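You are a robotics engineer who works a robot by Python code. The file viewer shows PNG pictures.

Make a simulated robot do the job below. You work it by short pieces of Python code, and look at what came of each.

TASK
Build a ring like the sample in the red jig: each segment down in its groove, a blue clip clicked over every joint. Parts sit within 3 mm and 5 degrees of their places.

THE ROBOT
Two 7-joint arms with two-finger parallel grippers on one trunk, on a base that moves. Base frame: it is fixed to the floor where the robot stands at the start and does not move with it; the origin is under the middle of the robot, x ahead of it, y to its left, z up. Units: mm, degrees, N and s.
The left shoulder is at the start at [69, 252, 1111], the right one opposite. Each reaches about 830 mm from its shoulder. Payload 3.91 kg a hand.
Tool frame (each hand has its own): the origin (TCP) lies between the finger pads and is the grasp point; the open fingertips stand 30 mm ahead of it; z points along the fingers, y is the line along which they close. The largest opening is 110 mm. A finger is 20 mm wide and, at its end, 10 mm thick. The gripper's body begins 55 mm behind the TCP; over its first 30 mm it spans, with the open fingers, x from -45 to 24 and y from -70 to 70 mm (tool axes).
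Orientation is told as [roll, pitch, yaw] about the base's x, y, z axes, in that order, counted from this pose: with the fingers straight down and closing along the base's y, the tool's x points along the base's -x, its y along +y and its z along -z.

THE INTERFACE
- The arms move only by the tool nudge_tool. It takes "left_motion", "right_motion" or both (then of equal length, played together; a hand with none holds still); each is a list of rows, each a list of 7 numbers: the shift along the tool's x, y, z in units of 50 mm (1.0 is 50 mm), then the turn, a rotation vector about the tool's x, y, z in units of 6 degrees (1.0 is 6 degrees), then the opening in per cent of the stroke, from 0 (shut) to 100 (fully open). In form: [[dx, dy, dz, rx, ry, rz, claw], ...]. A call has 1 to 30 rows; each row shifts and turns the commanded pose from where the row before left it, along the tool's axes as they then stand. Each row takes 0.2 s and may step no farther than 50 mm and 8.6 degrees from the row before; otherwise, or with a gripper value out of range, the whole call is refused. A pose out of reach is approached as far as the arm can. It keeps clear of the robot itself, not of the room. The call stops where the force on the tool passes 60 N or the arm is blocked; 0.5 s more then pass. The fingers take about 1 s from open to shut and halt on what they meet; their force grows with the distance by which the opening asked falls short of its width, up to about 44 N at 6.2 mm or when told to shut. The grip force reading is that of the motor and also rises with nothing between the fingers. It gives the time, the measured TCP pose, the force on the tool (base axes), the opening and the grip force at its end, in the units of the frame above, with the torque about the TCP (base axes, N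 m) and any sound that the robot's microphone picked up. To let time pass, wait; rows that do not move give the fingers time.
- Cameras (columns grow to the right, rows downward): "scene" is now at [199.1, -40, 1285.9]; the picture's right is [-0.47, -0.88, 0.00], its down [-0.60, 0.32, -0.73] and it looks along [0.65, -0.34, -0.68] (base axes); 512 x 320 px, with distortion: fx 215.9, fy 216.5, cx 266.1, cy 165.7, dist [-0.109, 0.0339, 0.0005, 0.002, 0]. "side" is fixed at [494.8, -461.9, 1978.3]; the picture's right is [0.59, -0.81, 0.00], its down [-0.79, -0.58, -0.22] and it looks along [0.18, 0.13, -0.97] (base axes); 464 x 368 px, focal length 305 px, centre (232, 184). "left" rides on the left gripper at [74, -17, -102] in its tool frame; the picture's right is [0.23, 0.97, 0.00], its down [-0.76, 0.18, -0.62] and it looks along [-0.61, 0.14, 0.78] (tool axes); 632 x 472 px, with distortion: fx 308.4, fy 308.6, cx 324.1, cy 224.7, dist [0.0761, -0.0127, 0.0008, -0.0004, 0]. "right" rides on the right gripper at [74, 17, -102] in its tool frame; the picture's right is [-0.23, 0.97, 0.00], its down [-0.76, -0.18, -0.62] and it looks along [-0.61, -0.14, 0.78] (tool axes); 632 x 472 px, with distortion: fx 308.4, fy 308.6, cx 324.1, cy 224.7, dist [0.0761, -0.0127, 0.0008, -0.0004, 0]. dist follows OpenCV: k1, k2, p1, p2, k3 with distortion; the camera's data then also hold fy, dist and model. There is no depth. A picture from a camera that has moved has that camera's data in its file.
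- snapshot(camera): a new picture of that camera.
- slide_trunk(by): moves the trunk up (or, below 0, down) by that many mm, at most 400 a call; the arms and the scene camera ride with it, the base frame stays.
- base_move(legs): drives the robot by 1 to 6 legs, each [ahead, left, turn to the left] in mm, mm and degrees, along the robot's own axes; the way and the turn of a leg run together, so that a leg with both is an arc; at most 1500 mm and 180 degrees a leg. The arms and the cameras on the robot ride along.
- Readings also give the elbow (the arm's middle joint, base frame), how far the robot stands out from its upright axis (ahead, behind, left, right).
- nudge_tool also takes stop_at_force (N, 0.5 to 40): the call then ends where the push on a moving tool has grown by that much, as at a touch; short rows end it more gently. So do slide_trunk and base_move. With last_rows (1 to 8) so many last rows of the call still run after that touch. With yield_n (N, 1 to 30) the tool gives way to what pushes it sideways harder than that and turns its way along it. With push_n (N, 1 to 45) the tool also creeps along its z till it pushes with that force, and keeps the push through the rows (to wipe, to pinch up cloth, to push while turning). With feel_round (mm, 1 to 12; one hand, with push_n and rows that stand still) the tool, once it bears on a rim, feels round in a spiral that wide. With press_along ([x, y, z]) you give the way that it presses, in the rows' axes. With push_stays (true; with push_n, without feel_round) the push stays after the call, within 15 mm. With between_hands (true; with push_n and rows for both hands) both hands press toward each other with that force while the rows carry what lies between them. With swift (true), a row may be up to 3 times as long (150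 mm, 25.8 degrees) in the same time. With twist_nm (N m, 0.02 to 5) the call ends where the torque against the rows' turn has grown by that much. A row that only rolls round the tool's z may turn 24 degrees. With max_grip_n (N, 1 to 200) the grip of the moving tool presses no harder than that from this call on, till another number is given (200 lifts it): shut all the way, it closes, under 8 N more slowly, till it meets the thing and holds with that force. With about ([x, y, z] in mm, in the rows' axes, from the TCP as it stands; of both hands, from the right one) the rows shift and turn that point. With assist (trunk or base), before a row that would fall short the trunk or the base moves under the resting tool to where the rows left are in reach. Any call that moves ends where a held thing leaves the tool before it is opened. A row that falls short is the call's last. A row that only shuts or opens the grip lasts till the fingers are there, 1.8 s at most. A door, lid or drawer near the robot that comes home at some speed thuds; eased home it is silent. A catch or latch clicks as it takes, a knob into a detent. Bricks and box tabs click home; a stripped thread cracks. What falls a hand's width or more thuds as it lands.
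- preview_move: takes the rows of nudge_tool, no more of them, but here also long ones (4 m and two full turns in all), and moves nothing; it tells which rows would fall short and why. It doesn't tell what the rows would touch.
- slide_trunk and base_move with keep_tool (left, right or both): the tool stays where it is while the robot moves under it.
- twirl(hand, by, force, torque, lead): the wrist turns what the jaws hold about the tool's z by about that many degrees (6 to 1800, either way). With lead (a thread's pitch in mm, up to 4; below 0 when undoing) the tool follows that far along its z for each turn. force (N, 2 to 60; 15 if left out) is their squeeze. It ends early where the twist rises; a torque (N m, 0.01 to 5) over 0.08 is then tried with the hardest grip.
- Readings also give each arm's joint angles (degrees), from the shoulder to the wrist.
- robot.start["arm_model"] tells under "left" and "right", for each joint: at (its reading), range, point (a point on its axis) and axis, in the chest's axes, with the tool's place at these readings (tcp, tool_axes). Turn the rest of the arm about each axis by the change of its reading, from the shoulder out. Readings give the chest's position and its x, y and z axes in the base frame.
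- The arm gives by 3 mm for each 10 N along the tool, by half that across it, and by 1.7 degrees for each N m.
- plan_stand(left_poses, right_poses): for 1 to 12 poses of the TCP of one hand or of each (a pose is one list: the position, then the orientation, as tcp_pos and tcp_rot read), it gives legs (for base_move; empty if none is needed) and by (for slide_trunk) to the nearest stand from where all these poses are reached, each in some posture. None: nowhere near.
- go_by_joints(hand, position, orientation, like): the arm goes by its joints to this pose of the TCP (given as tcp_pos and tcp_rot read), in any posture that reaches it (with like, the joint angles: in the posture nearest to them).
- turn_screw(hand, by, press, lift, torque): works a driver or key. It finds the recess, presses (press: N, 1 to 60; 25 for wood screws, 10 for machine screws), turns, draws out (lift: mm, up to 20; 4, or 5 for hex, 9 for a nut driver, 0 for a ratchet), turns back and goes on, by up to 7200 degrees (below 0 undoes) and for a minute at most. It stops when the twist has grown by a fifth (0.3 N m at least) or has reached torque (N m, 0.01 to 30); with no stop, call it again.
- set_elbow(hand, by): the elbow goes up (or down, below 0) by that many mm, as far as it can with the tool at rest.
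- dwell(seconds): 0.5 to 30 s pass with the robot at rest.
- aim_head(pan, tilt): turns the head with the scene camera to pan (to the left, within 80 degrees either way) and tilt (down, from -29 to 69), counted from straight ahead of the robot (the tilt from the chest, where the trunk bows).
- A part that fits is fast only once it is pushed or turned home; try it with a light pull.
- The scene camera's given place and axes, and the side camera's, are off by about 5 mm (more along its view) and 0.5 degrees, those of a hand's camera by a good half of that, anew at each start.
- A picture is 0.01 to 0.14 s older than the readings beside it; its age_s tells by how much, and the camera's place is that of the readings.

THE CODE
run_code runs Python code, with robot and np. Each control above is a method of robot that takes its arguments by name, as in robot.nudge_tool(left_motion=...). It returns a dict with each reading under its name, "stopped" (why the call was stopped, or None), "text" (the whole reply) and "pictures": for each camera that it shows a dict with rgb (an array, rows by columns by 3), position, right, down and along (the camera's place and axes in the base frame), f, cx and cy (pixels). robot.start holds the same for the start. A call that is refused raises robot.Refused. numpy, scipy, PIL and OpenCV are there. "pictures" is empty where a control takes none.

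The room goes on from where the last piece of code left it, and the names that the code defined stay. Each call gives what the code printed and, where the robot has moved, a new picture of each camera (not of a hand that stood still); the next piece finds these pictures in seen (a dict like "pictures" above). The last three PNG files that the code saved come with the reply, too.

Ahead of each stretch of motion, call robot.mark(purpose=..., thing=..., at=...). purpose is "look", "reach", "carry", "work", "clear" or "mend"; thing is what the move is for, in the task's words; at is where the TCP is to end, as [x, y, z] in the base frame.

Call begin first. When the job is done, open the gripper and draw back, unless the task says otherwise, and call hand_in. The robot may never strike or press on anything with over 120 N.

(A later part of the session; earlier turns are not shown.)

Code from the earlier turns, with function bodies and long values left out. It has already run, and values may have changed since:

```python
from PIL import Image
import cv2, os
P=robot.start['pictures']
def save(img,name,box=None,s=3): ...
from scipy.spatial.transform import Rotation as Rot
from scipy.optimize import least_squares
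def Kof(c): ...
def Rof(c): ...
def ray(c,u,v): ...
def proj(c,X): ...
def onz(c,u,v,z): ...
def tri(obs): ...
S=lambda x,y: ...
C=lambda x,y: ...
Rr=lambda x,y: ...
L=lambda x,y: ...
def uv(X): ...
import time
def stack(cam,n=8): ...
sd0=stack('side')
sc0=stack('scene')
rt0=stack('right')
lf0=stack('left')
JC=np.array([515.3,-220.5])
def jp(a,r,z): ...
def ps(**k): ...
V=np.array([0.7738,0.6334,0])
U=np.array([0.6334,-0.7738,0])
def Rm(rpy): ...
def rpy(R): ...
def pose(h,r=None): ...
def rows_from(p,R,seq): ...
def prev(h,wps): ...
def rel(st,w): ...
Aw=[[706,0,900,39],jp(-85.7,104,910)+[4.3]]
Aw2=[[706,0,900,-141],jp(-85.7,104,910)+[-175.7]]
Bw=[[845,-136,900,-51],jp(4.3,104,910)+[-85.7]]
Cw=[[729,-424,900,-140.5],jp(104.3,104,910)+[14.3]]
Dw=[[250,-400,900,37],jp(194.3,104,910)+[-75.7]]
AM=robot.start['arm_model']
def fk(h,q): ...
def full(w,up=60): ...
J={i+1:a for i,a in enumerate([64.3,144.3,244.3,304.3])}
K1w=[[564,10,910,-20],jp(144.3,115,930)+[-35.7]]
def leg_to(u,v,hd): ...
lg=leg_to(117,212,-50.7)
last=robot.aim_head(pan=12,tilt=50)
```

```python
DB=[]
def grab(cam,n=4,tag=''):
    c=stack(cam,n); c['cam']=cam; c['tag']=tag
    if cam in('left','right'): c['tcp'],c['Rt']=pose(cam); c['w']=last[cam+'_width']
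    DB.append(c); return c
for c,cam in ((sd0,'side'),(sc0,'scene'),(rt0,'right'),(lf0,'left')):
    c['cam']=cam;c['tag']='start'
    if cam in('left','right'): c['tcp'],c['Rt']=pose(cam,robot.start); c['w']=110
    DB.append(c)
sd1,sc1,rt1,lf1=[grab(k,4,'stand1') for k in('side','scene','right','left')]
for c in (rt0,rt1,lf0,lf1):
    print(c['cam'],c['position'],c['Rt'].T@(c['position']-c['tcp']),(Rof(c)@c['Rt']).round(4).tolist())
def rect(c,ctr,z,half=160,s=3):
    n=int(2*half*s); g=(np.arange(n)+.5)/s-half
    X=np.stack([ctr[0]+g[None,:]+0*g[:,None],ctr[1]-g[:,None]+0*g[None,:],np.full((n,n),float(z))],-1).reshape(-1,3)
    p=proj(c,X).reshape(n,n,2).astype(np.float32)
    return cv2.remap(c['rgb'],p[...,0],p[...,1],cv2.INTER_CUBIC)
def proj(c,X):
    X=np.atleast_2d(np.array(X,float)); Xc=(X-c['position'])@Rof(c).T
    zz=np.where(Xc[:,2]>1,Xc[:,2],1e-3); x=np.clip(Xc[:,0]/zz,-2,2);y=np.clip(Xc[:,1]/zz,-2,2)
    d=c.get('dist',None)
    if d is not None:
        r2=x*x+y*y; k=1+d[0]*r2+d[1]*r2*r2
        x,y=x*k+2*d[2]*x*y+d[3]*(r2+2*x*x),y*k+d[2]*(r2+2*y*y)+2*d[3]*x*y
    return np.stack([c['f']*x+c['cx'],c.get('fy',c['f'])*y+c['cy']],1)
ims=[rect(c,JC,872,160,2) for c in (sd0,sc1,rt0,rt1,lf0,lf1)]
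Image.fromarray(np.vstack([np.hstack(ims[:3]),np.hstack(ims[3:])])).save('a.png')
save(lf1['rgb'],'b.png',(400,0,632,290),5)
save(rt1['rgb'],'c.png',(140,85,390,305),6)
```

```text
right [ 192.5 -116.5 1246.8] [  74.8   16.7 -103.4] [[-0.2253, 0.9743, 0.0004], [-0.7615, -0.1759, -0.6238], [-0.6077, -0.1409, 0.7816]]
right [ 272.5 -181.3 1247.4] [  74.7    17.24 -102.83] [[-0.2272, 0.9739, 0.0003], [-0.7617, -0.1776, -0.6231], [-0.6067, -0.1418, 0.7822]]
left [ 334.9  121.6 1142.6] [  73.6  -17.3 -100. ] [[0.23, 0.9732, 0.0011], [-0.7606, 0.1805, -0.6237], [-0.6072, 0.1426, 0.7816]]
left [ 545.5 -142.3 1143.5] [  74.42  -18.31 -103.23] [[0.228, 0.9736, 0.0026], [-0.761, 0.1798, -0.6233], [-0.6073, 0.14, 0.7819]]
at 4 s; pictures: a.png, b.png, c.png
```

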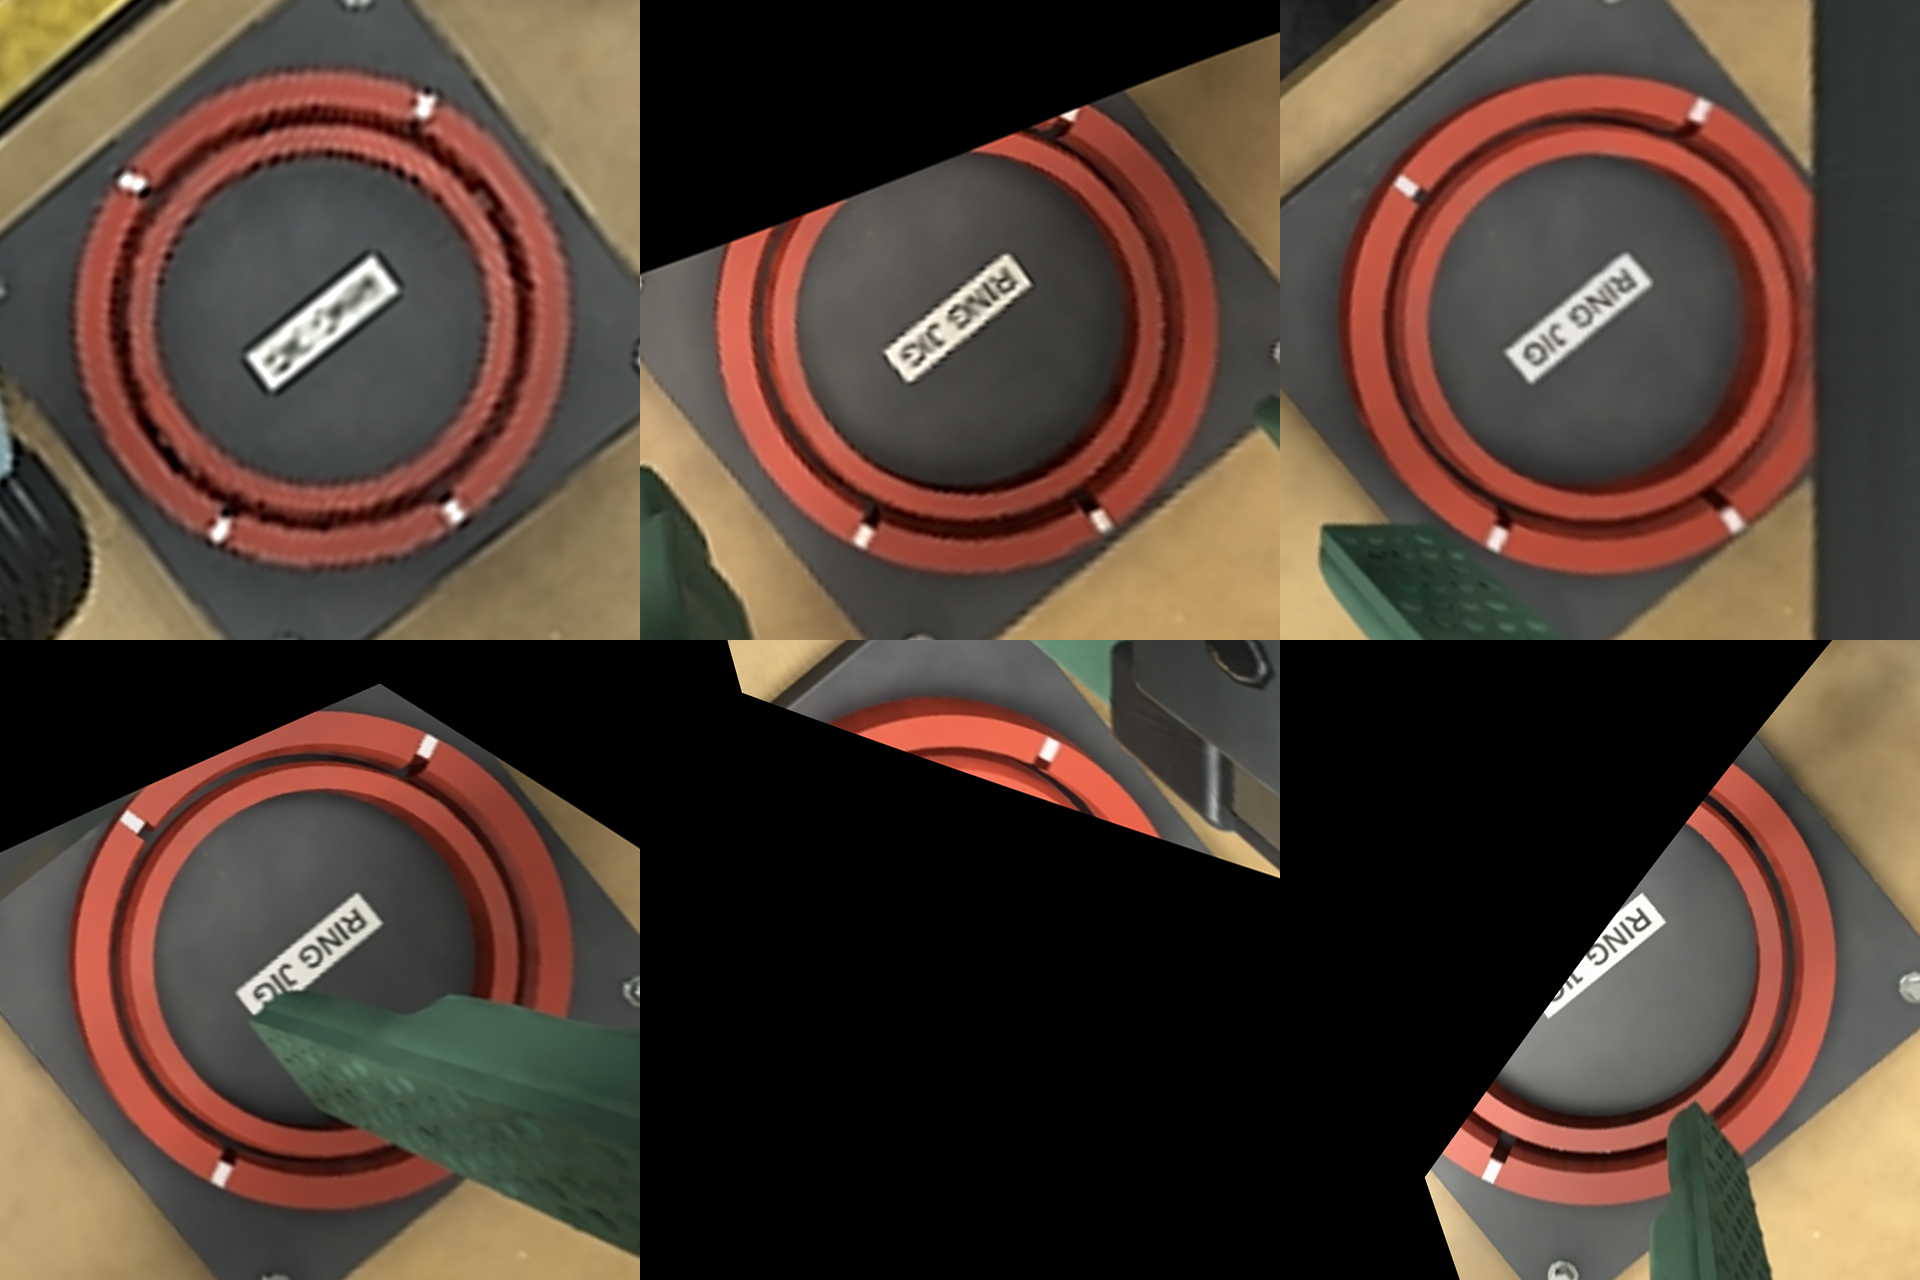

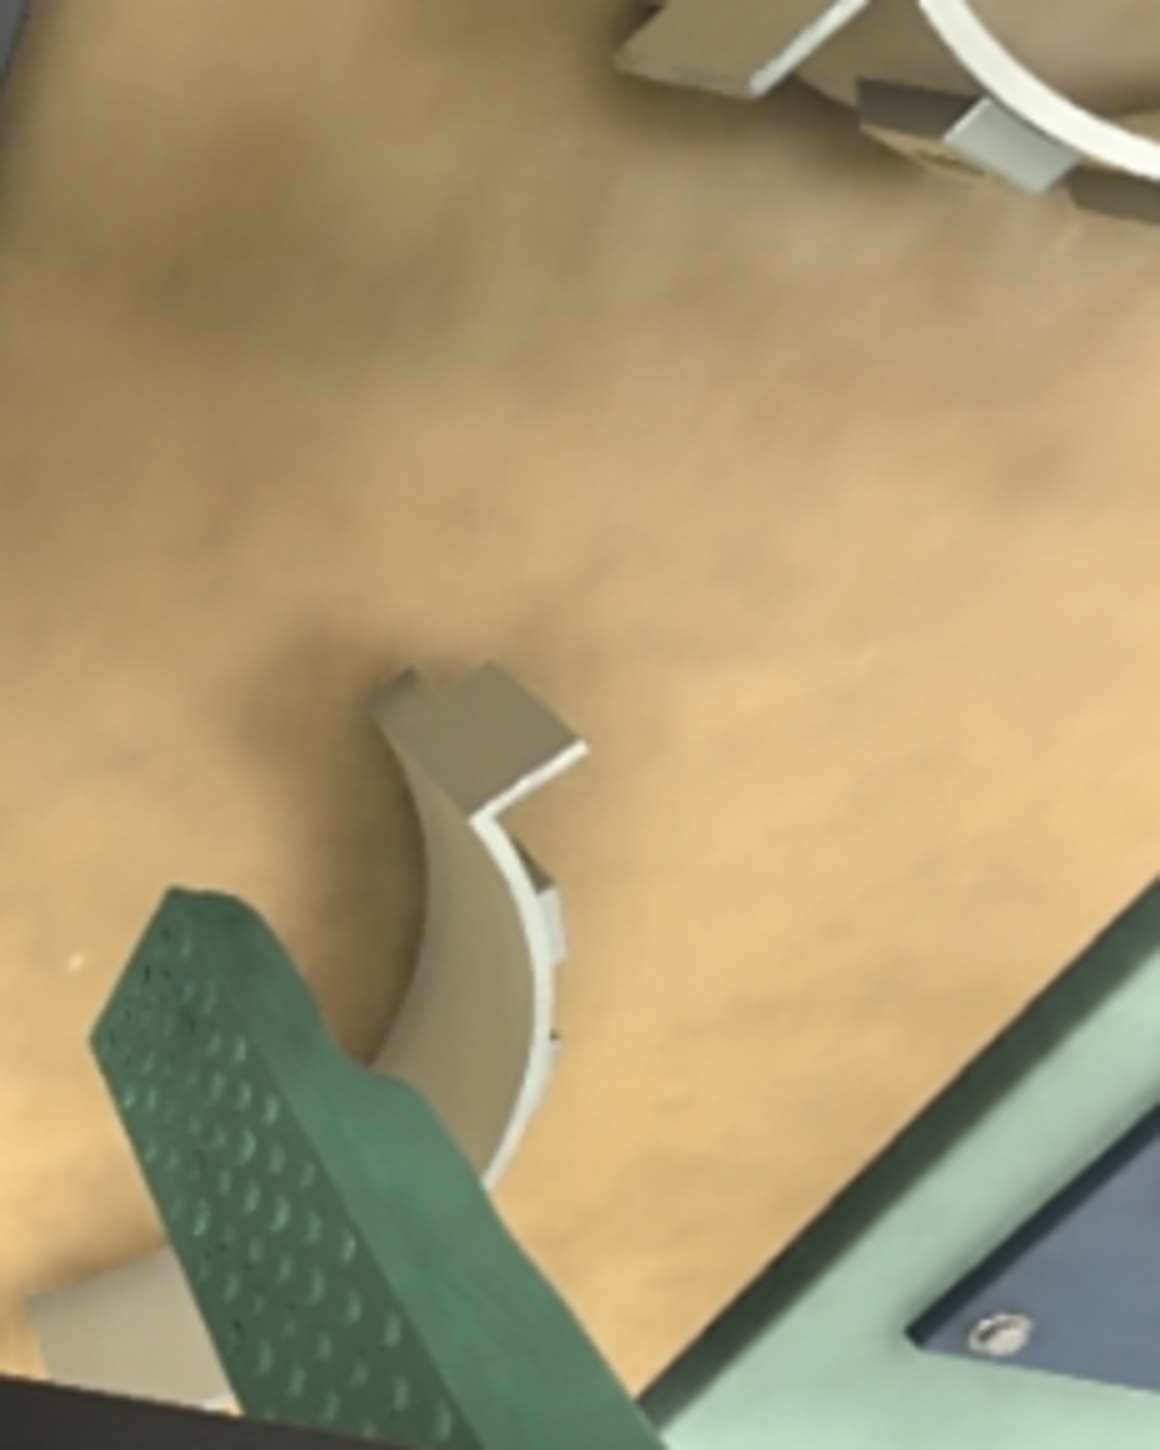

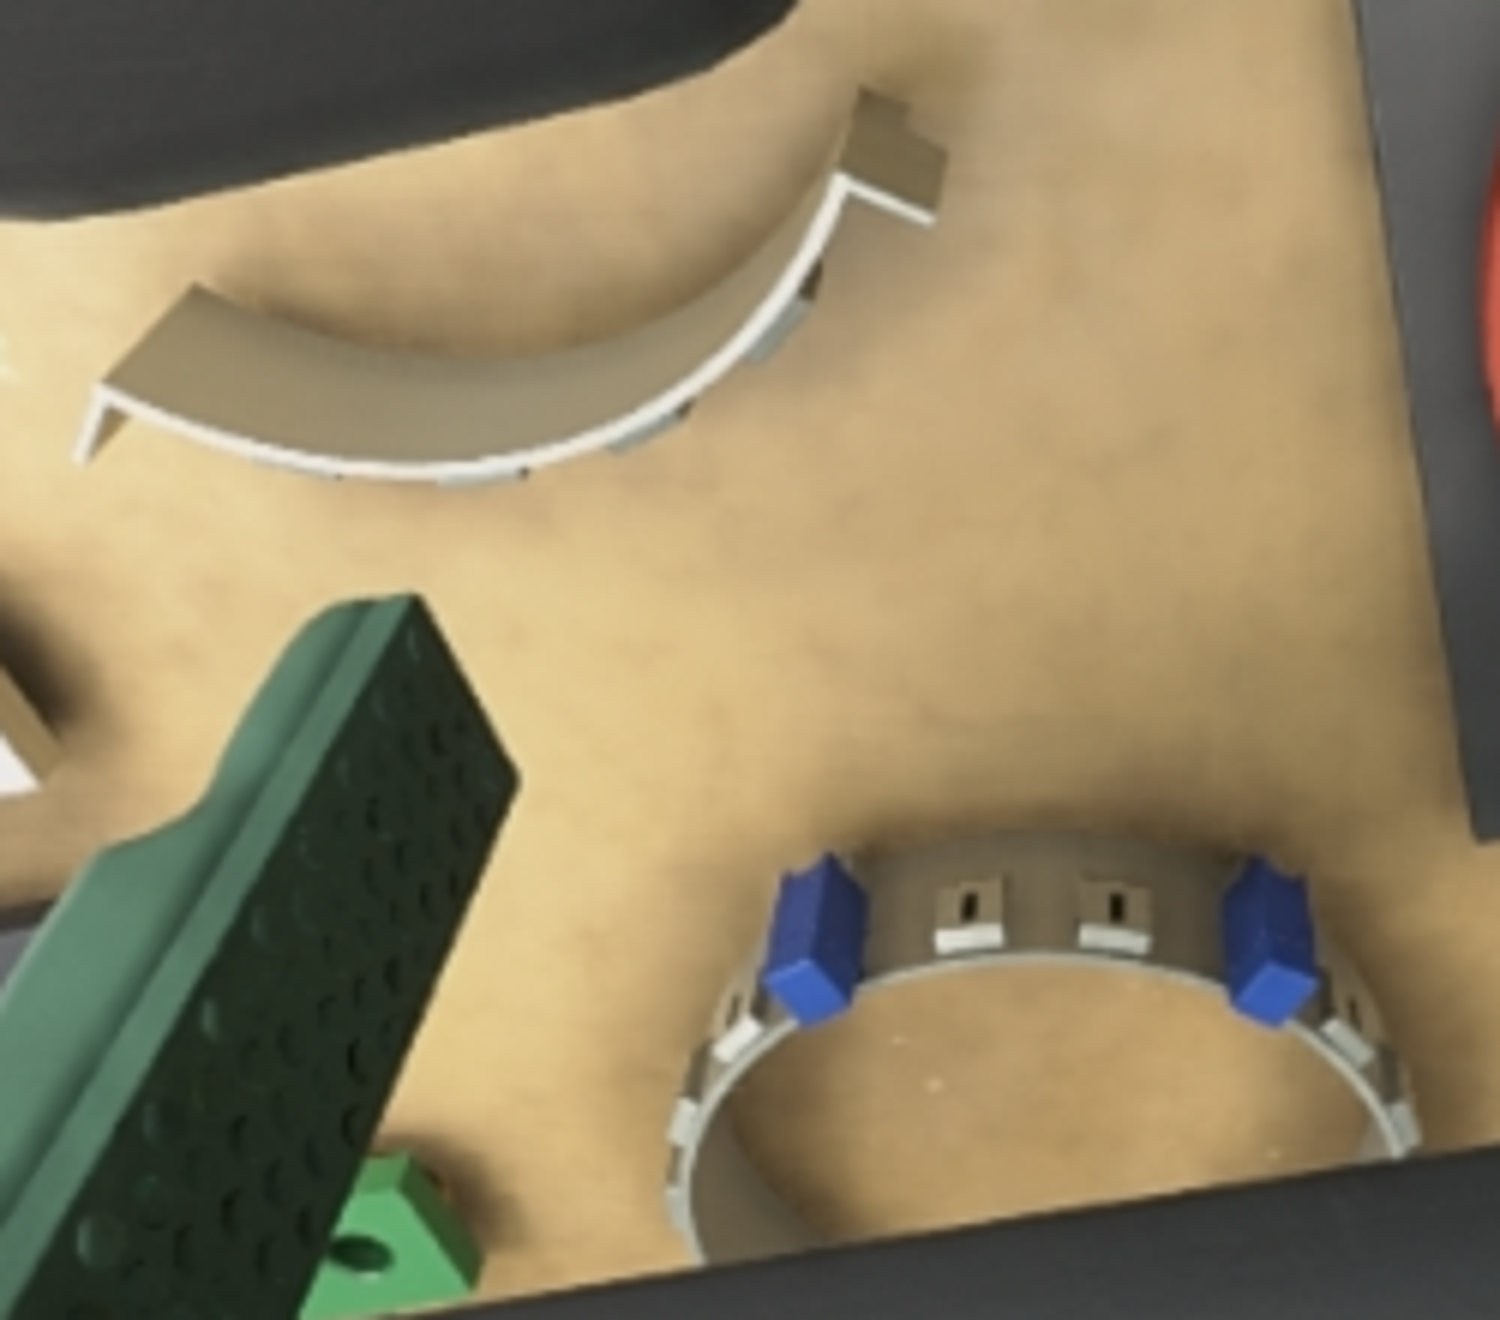

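```python
from scipy.ndimage import map_coordinates, gaussian_filter1d
def adj(c,d):
    # d: shift (cam axes, mm), turn (cam axes, deg)
    R=Rof(c); u,_,vt=np.linalg.svd(R); R=u@vt
    R2=Rot.from_rotvec(np.radians(d[3:6])).as_matrix().T@R
    o=dict(c); o['position']=c['position']+R.T@d[:3]; o['right'],o['down'],o['along']=R2; return o
def okmask(c):
    if 'ok' in c: return c['ok']
    im=c['rgb'].astype(int); H,W=im.shape[:2]; m=np.zeros((H,W),np.uint8)
    m[(im[...,1]>im[...,0]+8)]=1
    m=cv2.morphologyEx(m,cv2.MORPH_OPEN,np.ones((5,5),np.uint8))
    if c['cam']=='left': cv2.fillPoly(m,[np.array([[0,300],[80,222],[545,295],[631,380],[631,471],[0,471]])],1)
    if c['cam']=='right': cv2.fillPoly(m,[np.array([[0,420],[75,322],[605,245],[631,280],[631,471],[0,471]])],1)
    if c['cam']=='side': m[:]=0
    m=cv2.dilate(m,np.ones((7,7),np.uint8)); m[:4]=1;m[-4:]=1;m[:,:4]=1;m[:,-4:]=1
    c['ok']=m==0; return c['ok']
def find(c,X,T,N,ch,w=3,thr=6):
    # X points, T tangents, N direction toward the bright side; returns idx, point, normal
    p=proj(c,X); t=proj(c,X+T*.5)-p; t/=np.linalg.norm(t,axis=1)[:,None]+1e-9
    n=np.stack([-t[:,1],t[:,0]],1); sg=np.sign(((proj(c,X+N*.5)-p)*n).sum(1)); n*=sg[:,None]
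    img=c['rgb'].astype(float)@np.array(ch,float); H,W=img.shape
    s=np.arange(-w-1.5,w+1.51,.25); prof=0
    for a in(-1,0,1):
        q=p[:,None]+s[None,:,None]*n[:,None]+a*t[:,None]
        prof=prof+cv2.remap(img.astype(np.float32),q[...,0].astype(np.float32),q[...,1].astype(np.float32),cv2.INTER_CUBIC)/3
    g=gaussian_filter1d(prof,2,axis=1,order=1,mode='nearest')*4
    k=np.argmax(g[:,6:-6],1)+6; i=np.arange(len(p)); g0,g1,g2=g[i,k-1],g[i,k],g[i,k+1]
    off=s[k]+.25*.5*(g0-g2)/np.minimum(g0-2*g1+g2,-1e-6)
    q=p+off[:,None]*n; ok=(g1>thr)&(g1>=g0)&(g1>=g2)&(q[:,0]>2)&(q[:,0]<W-3)&(q[:,1]>2)&(q[:,1]<H-3)
    ok&=okmask(c)[np.clip(q[:,1].round().astype(int),0,H-1),np.clip(q[:,0].round().astype(int),0,W-1)]
    ok&=((X-c['position'])@c['along']>20)
    return np.where(ok)[0],q[ok],n[ok]
def er(a): a=np.radians(np.atleast_1d(a)); return np.stack([np.cos(a),np.sin(a),0*a],1)
def et(a): return er(np.atleast_1d(a)+90)
EZ=np.array([0,0,1.])
G=dict(cx=516.,cy=-222.,zt=872.,r1=82.,r2=94.5,r3=106.,r4=124.,a0=64.3,mw=3.5,m1=111.5,m2=124.,mz=0.2,zp=860.,py=39.3,lw=40.,lh=10.,ph=135.)
def jig_model(g):
    c=np.array([g['cx'],g['cy'],0]); out=[]
    a=np.array([x for x in np.arange(0,360,3.) if min(abs((x-m+180)%360-180) for m in J.values())>5])
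    for k,sg in(('r1',1),('r2',-1),('r3',1),('r4',-1)):
        out.append((c+g[k]*er(a)+g['zt']*EZ,et(a),sg*er(a),(1,-.3,-.3)))
    X=[];T=[];N=[]
    for m in(0,80,180,240):
        r=er(g['a0']+m)[0];t=et(g['a0']+m)[0];o=c+(g['zt']+g['mz'])*EZ
        for sg in(-1,1):
            for rr in(114.5,116.5,118.5,120.5): X.append(o+rr*r+sg*g['mw']*t);T.append(r);N.append(-sg*t)
        for tt in(-.7,.7):
            X.append(o+g['m1']*r+tt*t);T.append(t);N.append(r); X.append(o+g['m2']*r+tt*t);T.append(t);N.append(-r)
    out.append((np.array(X),np.array(T),np.array(N),(0,.25,.25)))
    X=[];T=[];N=[]; r=er(g['py'])[0];t=et(g['py'])[0];o=c+g['zp']*EZ
    for sg in(-1,1):
        for s in np.linspace(-36,36,13): X.append(o+s*r+sg*g['lh']*t+.3*EZ);T.append(r);N.append(-sg*t)
        for s in np.linspace(-6,6,5): X.append(o+s*t+sg*g['lw']*r+.3*EZ);T.append(t);N.append(-sg*r)
    out.append((np.array(X),np.array(T),np.array(N),(0,.5,0)))
    X=[];T=[];N=[]
    for k in range(4):
        r=er(g['py']+90*k)[0];t=et(g['py']+90*k)[0]
        for s in list(np.linspace(-128,-75,8))+list(np.linspace(75,128,8)): X.append(o+g['ph']*r+s*t);T.append(t);N.append(r)
    out.append((np.array(X),np.array(T),np.array(N),(1,0,-.7),'far'))
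    return out
def match(c,model,w):
    I=[];Q=[];Nn=[];b=0
    for m in model:
        i,q,n=find(c,*m[:4],w=w)
        if len(m)>4:
            vis=((m[0][i]-c['position'])*m[2][i]).sum(1)>0 if isinstance(m[4],str) else m[4][i]
            i,q,n=i[vis],q[vis],n[vis]
        I.append(i+b);Q.append(q);Nn.append(n);b+=len(m[0])
    return np.concatenate(I),np.concatenate(Q),np.concatenate(Nn)
def pts(model): return np.concatenate([m[0] for m in model])
def resid(c,X,M): return ((proj(c,X[M[0]])-M[1])*M[2]).sum(1) if len(M[0]) else np.zeros(0)
def rob(r,s=.35): return np.sign(r)*np.sqrt(np.log1p((r/s)**2))
MO={k:np.zeros(6) for k in('left','right','scene','side')}
def cal(c): return adj(c,MO[c['cam']]+c.get('d',np.zeros(6)))
def ba(views,ws=(4,2.5,1.5)):
    global G
    keys=list(G); cams=list(MO)
    for w in ws:
        for c in views: okmask(c)
        Ms=[match(cal(c),jig_model(G),w if c['cam']!='side' else min(w,1.5)) for c in views]
        x0=np.concatenate([[G[k] for k in keys]]+[MO[k] for k in cams]+[c.get('d',np.zeros(6)) for c in views]); nk=len(keys)
        def un(x): return dict(zip(keys,x[:nk])),{k:x[nk+6*i:nk+6*i+6] for i,k in enumerate(cams)},x[nk+24:].reshape(-1,6)
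        def f(x):
            g,mo,ds=un(x); X=pts(jig_model(g)); r=[]
            for c,M,d in zip(views,Ms,ds):
                r.append(.6*rob(resid(adj(c,mo[c['cam']]+d),X,M),w/5)); r.append(d/np.array([.7]*3+[.1]*3))
            for k in cams: r.append(mo[k]/(np.array([2,2,3,.25,.25,.25])*(1 if k in('left','right') else 2)))
            r.append([(g['mz']-.2)/.5])
            return np.concatenate(r)
        s=least_squares(f,x0,x_scale='jac',max_nfev=25); g,mo,ds=un(s.x); G=g; MO.update(mo)
        for c,d in zip(views,ds): c['d']=d
    print({k:round(float(v),2) for k,v in G.items()}); print(MO)
    for c,M in zip(views,Ms):
        r=resid(cal(c),pts(jig_model(G)),M); print(c['cam'],c['tag'],len(r),np.median(np.abs(r)).round(2),c['d'])
def overlay(c,X,name,box=None,s=3,M=None):
    H,W=c['rgb'].shape[:2]; p=proj(c,X)
    if box is None: box=(0,0,W,H)
    im=np.array(Image.fromarray(c['rgb']).crop(box).resize((int((box[2]-box[0])*s),int((box[3]-box[1])*s)),Image.BICUBIC))
    def dots(p,col):
        for u,v in p:
            if -50<u<W+50 and -50<v<H+50: cv2.circle(im,(int(round(((u-box[0]+.5)*s-.5)*8)),int(round(((v-box[1]+.5)*s-.5)*8))),12,col,-1,cv2.LINE_AA,3)
    if M is not None: dots(M[1],(255,0,255))
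    dots(p,(0,255,0))
    if name: Image.fromarray(im).save(name)
    return im
JV=[sd0,sc1,rt0,rt1,lf0,lf1]
t=time.time();ba(JV,(5,4,2.5,1.5));print(time.time()-t)
tips=np.array([[x,y,30] for x in(-10,10) for y in(-55,55)])
overlay(cal(lf1),np.vstack([pts(jig_model(G)),lf1['tcp']+tips@lf1['Rt'].T]),'a.png',(0,0,500,250),3.5)
overlay(cal(rt1),np.vstack([pts(jig_model(G)),rt1['tcp']+tips@rt1['Rt'].T]),'b.png',(180,0,632,250),4)
overlay(cal(lf0),pts(jig_model(G)),'c.png',(0,0,250,250),4)
```

```text
{'cx': 513.09, 'cy': -222.82, 'zt': 874.26, 'r1': 84.4, 'r2': 95.91, 'r3': 106.5, 'r4': 122.7, 'a0': 64.31, 'mw': 3.26, 'm1': 111.28, 'm2': 122.44, 'mz': 0.16, 'zp': 862.07, 'py': 39.3, 'lw': 40.17, 'lh': 10.19, 'ph': 138.64}
{'left': array([ 1.03,  2.87, -2.58, -0.18, -0.13, -0.06]), 'right': array([-2.67, -1.67,  4.07, -0.22,  0.17,  0.11]), 'scene': array([ 3.17, -0.75,  5.02, -0.33, -0.11, -0.3 ]), 'side': array([ 0.09, -0.54, -0.04, -0.23, -0.  , -0.01])}
side start 536 0.1 [ 0.   -0.02 -0.   -0.01 -0.   -0.  ]
scene stand1 408 0.07 [ 0.1  -0.02  0.07 -0.01 -0.   -0.01]
right start 464 0.08 [ 0.2   0.22  0.15 -0.05  0.02  0.05]
right stand1 401 0.1 [-0.53 -0.43  0.08  0.01  0.01 -0.03]
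left start 49 0.1 [-0.16  0.08 -0.17  0.01 -0.01 -0.03]
left stand1 257 0.11 [ 0.29  0.27  0.03 -0.04 -0.01  0.02]
6.71683669090271
at 4 s; pictures: a.png, b.png, c.png
```

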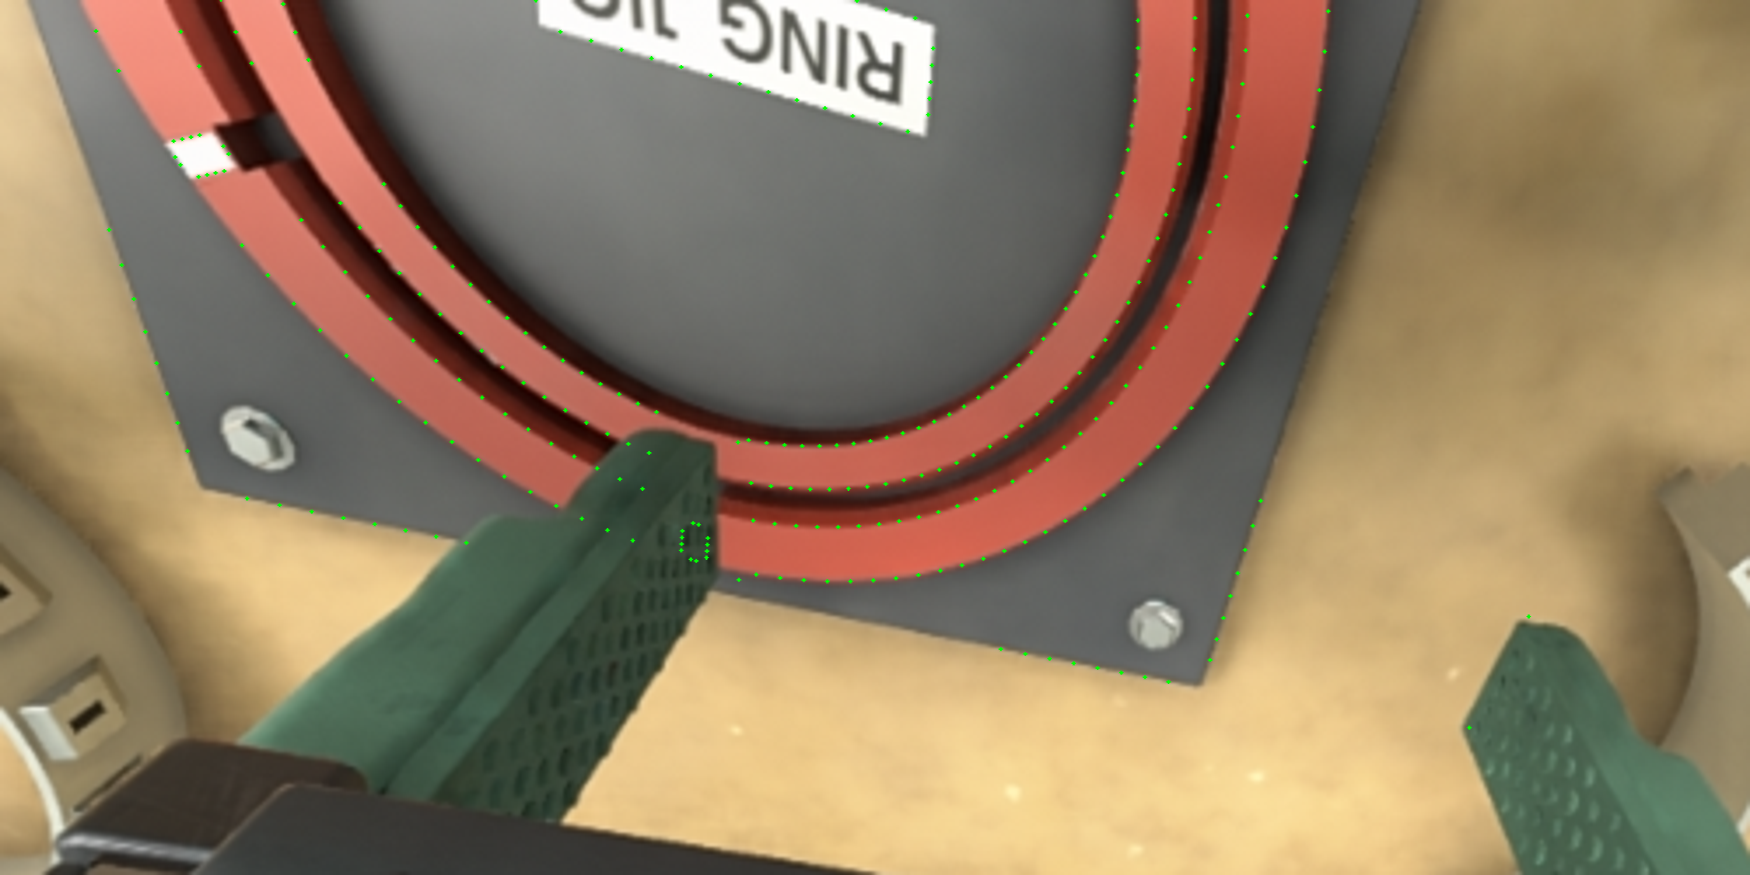

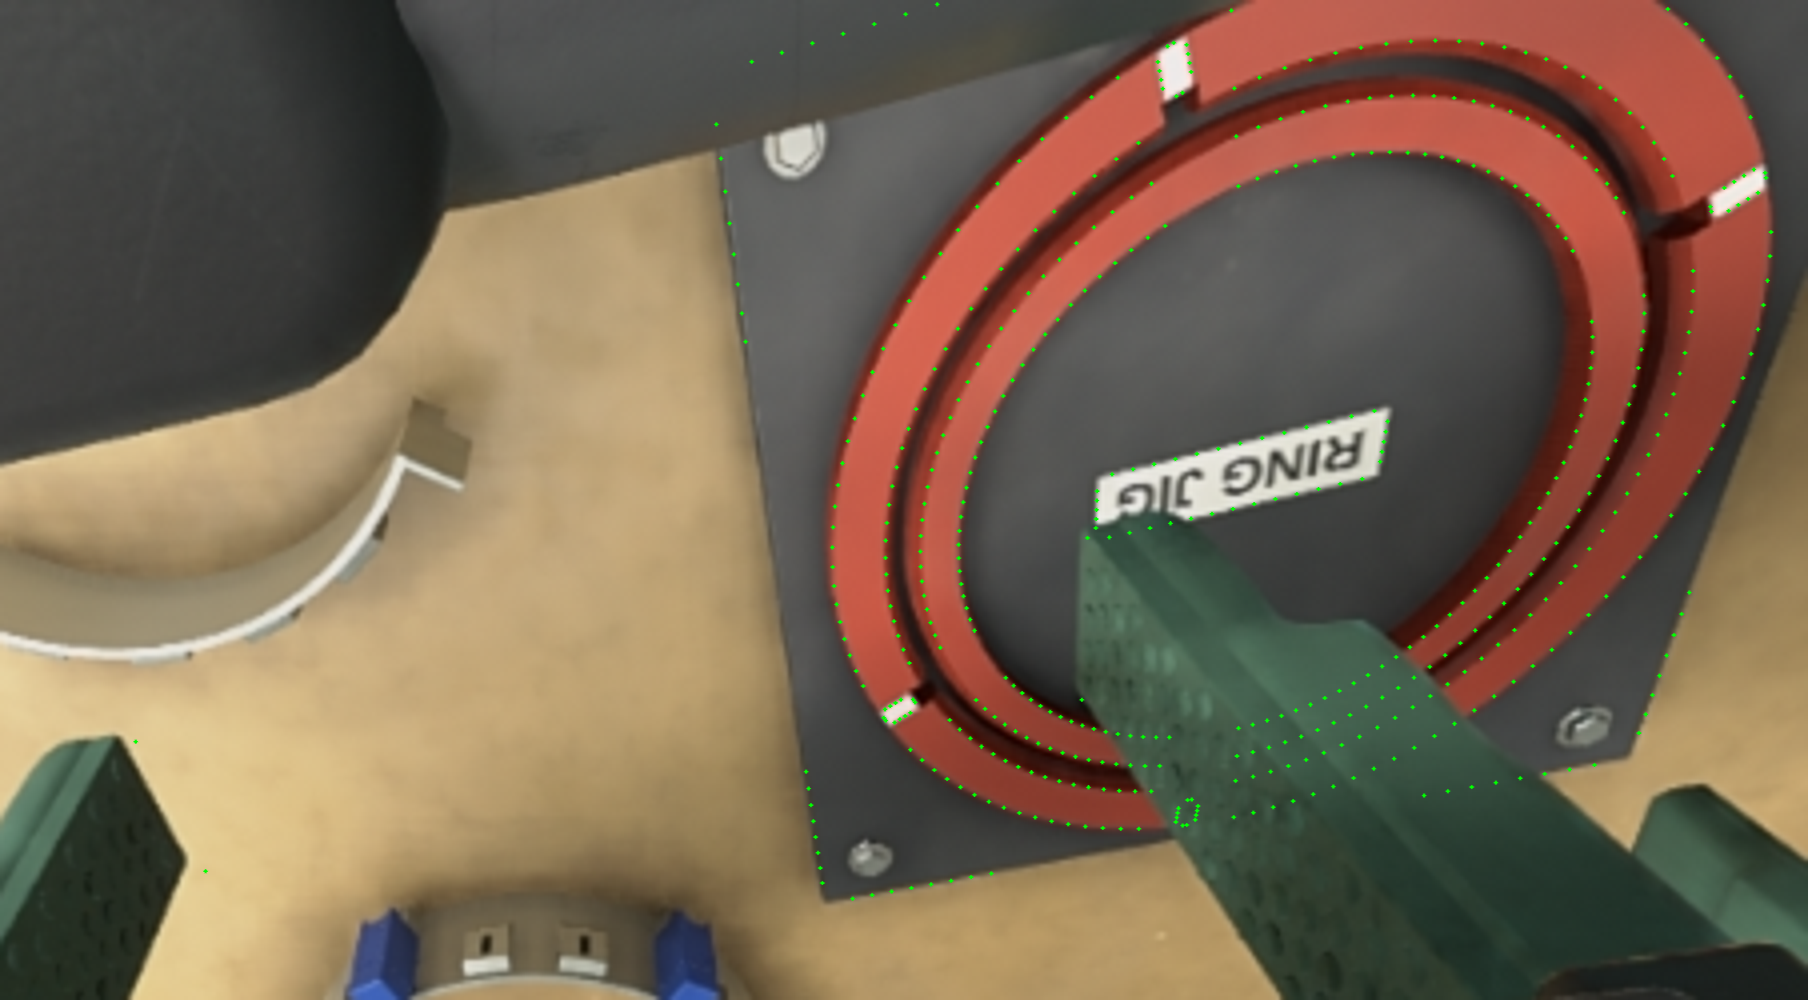

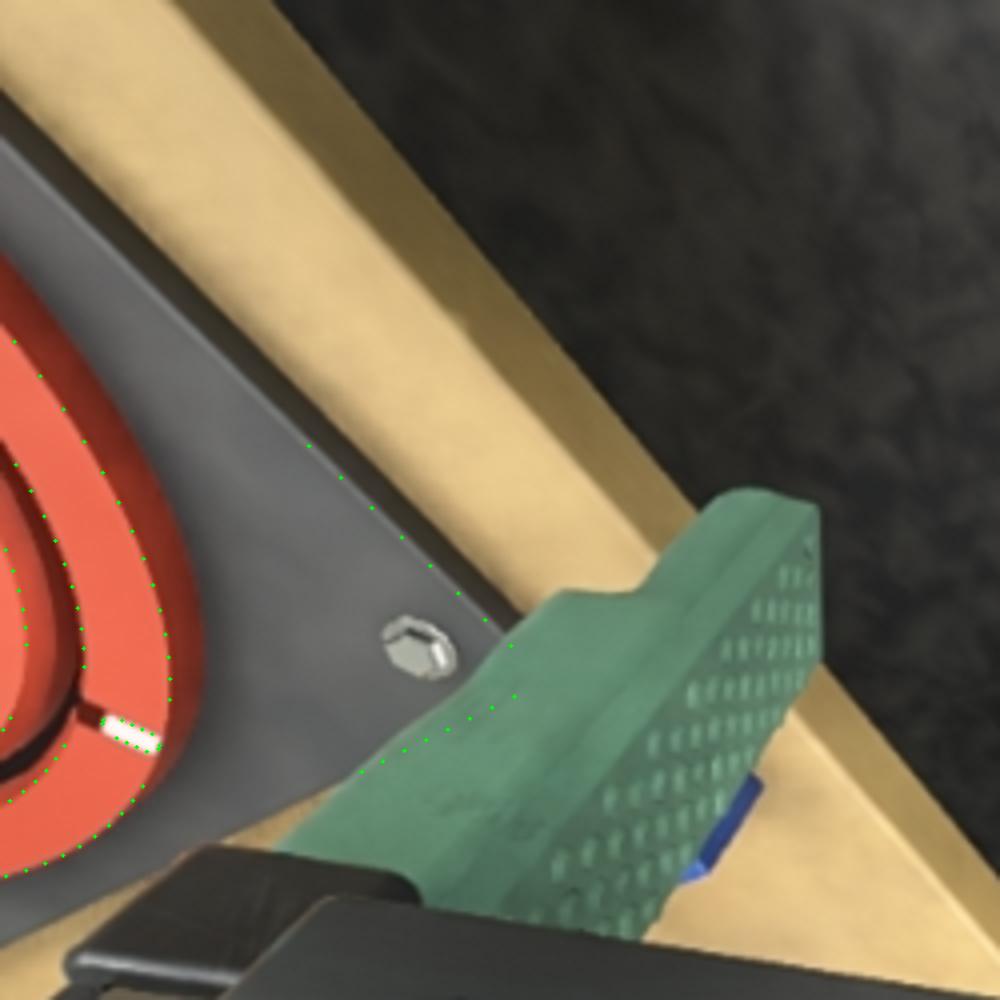

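```python
def nomcam(h):
    s=1 if h=='left' else -1
    al=np.array([-.6072,.1419*s,.7818]);al/=np.linalg.norm(al); ri=np.array([.2276*s,.9738,0]);ri-=al*(ri@al);ri/=np.linalg.norm(ri)
    c={k:P[h][k] for k in('f','fy','cx','cy','dist')}; c.update(position=np.array([74.3,-17.37*s,-102.2]),right=ri,along=al,down=np.cross(al,ri),cam=h); return c
TIP={'left':[((1,-1),(204.6,126.4)),((-1,-1),(205.4,165.1)),((1,1),(434.2,177.1)),((-1,1),(417.4,207.4))],
     'right':[((1,-1),(209.6,183.6)),((-1,-1),(226.4,214.6)),((1,1),(449.9,132.6)),((-1,1),(448.9,172.1))]}
G.update(fw=10.,fz=30.,fy=55.)
def ba(views,ws=(2.5,1.5)):
    global G
    keys=list(G); cams=list(MO)
    for w in ws:
        for c in views: okmask(c)
        Ms=[match(cal(c),jig_model(G),w if c['cam']!='side' else min(w,1.5)) for c in views]
        x0=np.concatenate([[G[k] for k in keys]]+[MO[k] for k in cams]+[c.get('d',np.zeros(6)) for c in views]); nk=len(keys)
        def un(x): return dict(zip(keys,x[:nk])),{k:x[nk+6*i:nk+6*i+6] for i,k in enumerate(cams)},x[nk+24:].reshape(-1,6)
        cache={}
        def f(x):
            g,mo,ds=un(x); r=[]; kx=x[:nk].tobytes()
            if kx not in cache: cache[kx]=pts(jig_model(g))
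            X=cache[kx]
            for i,(c,M,d) in enumerate(zip(views,Ms,ds)):
                dd=mo[c['cam']]+d; kk=(kx,i,dd.tobytes())
                if kk not in cache: cache[kk]=.6*rob(resid(adj(c,dd),X,M),w/5)
                r.append(cache[kk]); r.append(d/np.array([.5]*3+[.08]*3))
            for k in cams: r.append(mo[k]/(np.array([2,2,3,.25,.25,.25])*(1 if k in('left','right') else 2)))
            r.append([(g['mz']-.2)/.5,(g['fw']-10)/.5,(g['fz']-30)/.5,(g['fy']-55)/.3])
            for h in TIP:
                r.append(((proj(adj(nomcam(h),mo[h]),[[a*g['fw'],b*g['fy'],g['fz']] for (a,b),_ in TIP[h]])-[p for _,p in TIP[h]])/.5).ravel())
            return np.concatenate(r)
        s=least_squares(f,x0,x_scale='jac',max_nfev=20); g,mo,ds=un(s.x); G=g; MO.update(mo)
        for c,d in zip(views,ds): c['d']=d
    print({k:round(float(v),2) for k,v in G.items()}); print(MO); print('tips',s.fun[-16:]*.5)
    for c,M in zip(views,Ms):
        r=resid(cal(c),pts(jig_model(G)),M); print(c['cam'],c['tag'],len(r),np.median(np.abs(r)).round(2),c['d'])
ba(JV)
SG=dict(ri=99.7,ro=102.7,re=121.,te=2.5,gap=.2,z=899.)
SPAN=dict(A=60,B=120,C=80,D=100)
def seg_local(span,s):
    # origin: ring centre, in top plane; x toward the middle of the arc
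    a=np.arange(-span/2+4,span/2-3.9,2.); X=[s['ri']*er(a),s['ro']*er(a)];T=[et(a),et(a)];N=[er(a),-er(a)]
    for sg in(-1,1):
        r=er(sg*span/2);t=-sg*et(sg*span/2); rr=np.linspace(105,s['re']-2.5,7)[:,None]; one=np.ones((7,1))
        X+=[rr*r+s['gap']*t,rr*r+(s['gap']+s['te'])*t];T+=[one*r,one*r];N+=[one*t,-one*t]
        X+=[s['re']*r+(s['gap']+s['te']/2)*t];T+=[t];N+=[-r]
    return [(np.vstack(X),np.vstack(T),np.vstack(N),(0,.3,.7))]
def xf(model,R,t): return [(m[0]@R.T+t,m[1]@R.T,m[2]@R.T,*m[3:]) for m in model]
def Rz(a): return Rot.from_euler('z',a,degrees=True).as_matrix()
def seg_world(n,p,s): # p: middle of arc x,y and outward angle
    return xf(seg_local(SPAN[n],s),Rz(p[2]),np.array([p[0],p[1],s['z']])-101.2*er(p[2])[0])
def R1(x,y): return (cal(rt1),140+(x+.5)/6-.5,85+(y+.5)/6-.5)
def L1(x,y): return (cal(lf1),400+(x+.5)/5-.5,(y+.5)/5-.5)
print(tri([R1(932,222),(cal(rt0),1072/6-.4,100+212/6-.4)]), tri([R1(840,175),(cal(rt0),1017/6-.4,100+115/6-.4)]))
save(sd1['rgb'],'a.png',(130,110,300,345),6)
save(sc1['rgb'],'b.png',(0,110,420,320),4)
```

```text
{'cx': 514.05, 'cy': -222.47, 'zt': 873.46, 'r1': 84.47, 'r2': 95.98, 'r3': 106.59, 'r4': 122.81, 'a0': 64.42, 'mw': 3.26, 'm1': 111.37, 'm2': 122.54, 'mz': 0.18, 'zp': 861.27, 'py': 39.41, 'lw': 40.19, 'lh': 10.21, 'ph': 138.74, 'fw': 9.6, 'fz': 29.99, 'fy': 55.16}
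{'left': array([ 1.69,  3.09, -1.87, -0.17, -0.09, -0.11]), 'right': array([-2.23, -1.38,  4.79, -0.22,  0.24, -0.02]), 'scene': array([ 2.54, -0.57,  5.46, -0.35, -0.18, -0.38]), 'side': array([ 0.25, -0.76, -0.06, -0.18,  0.01, -0.11])}
tips [ 0.09  0.18 -0.06 -0.32 -0.29 -0.15  0.23  0.29 -0.07  0.05  0.36  0.61  0.1  -0.2  -0.24 -0.28]
side start 536 0.1 [ 0.   -0.01 -0.   -0.    0.   -0.  ]
scene stand1 409 0.07 [ 0.04 -0.01  0.04 -0.01 -0.   -0.01]
right start 464 0.08 [-0.08  0.13  0.09 -0.04 -0.01  0.07]
right stand1 402 0.1 [-0.36 -0.41 -0.03  0.04  0.   -0.02]
left start 49 0.1 [-0.22  0.05 -0.18  0.01 -0.03 -0.03]
left stand1 258 0.1 [ 0.42  0.15  0.04 -0.03  0.03  0.01]
(array([ 298.97, -313.46,  896.96]), [array([ 0.3, -0.2]), array([-0.4, -0.1])]) (array([ 280.32, -313.02,  897.34]), [array([ 0.1, -0. ]), array([-0.1, -0. ])])
at 4 s; pictures: a.png, b.png
```

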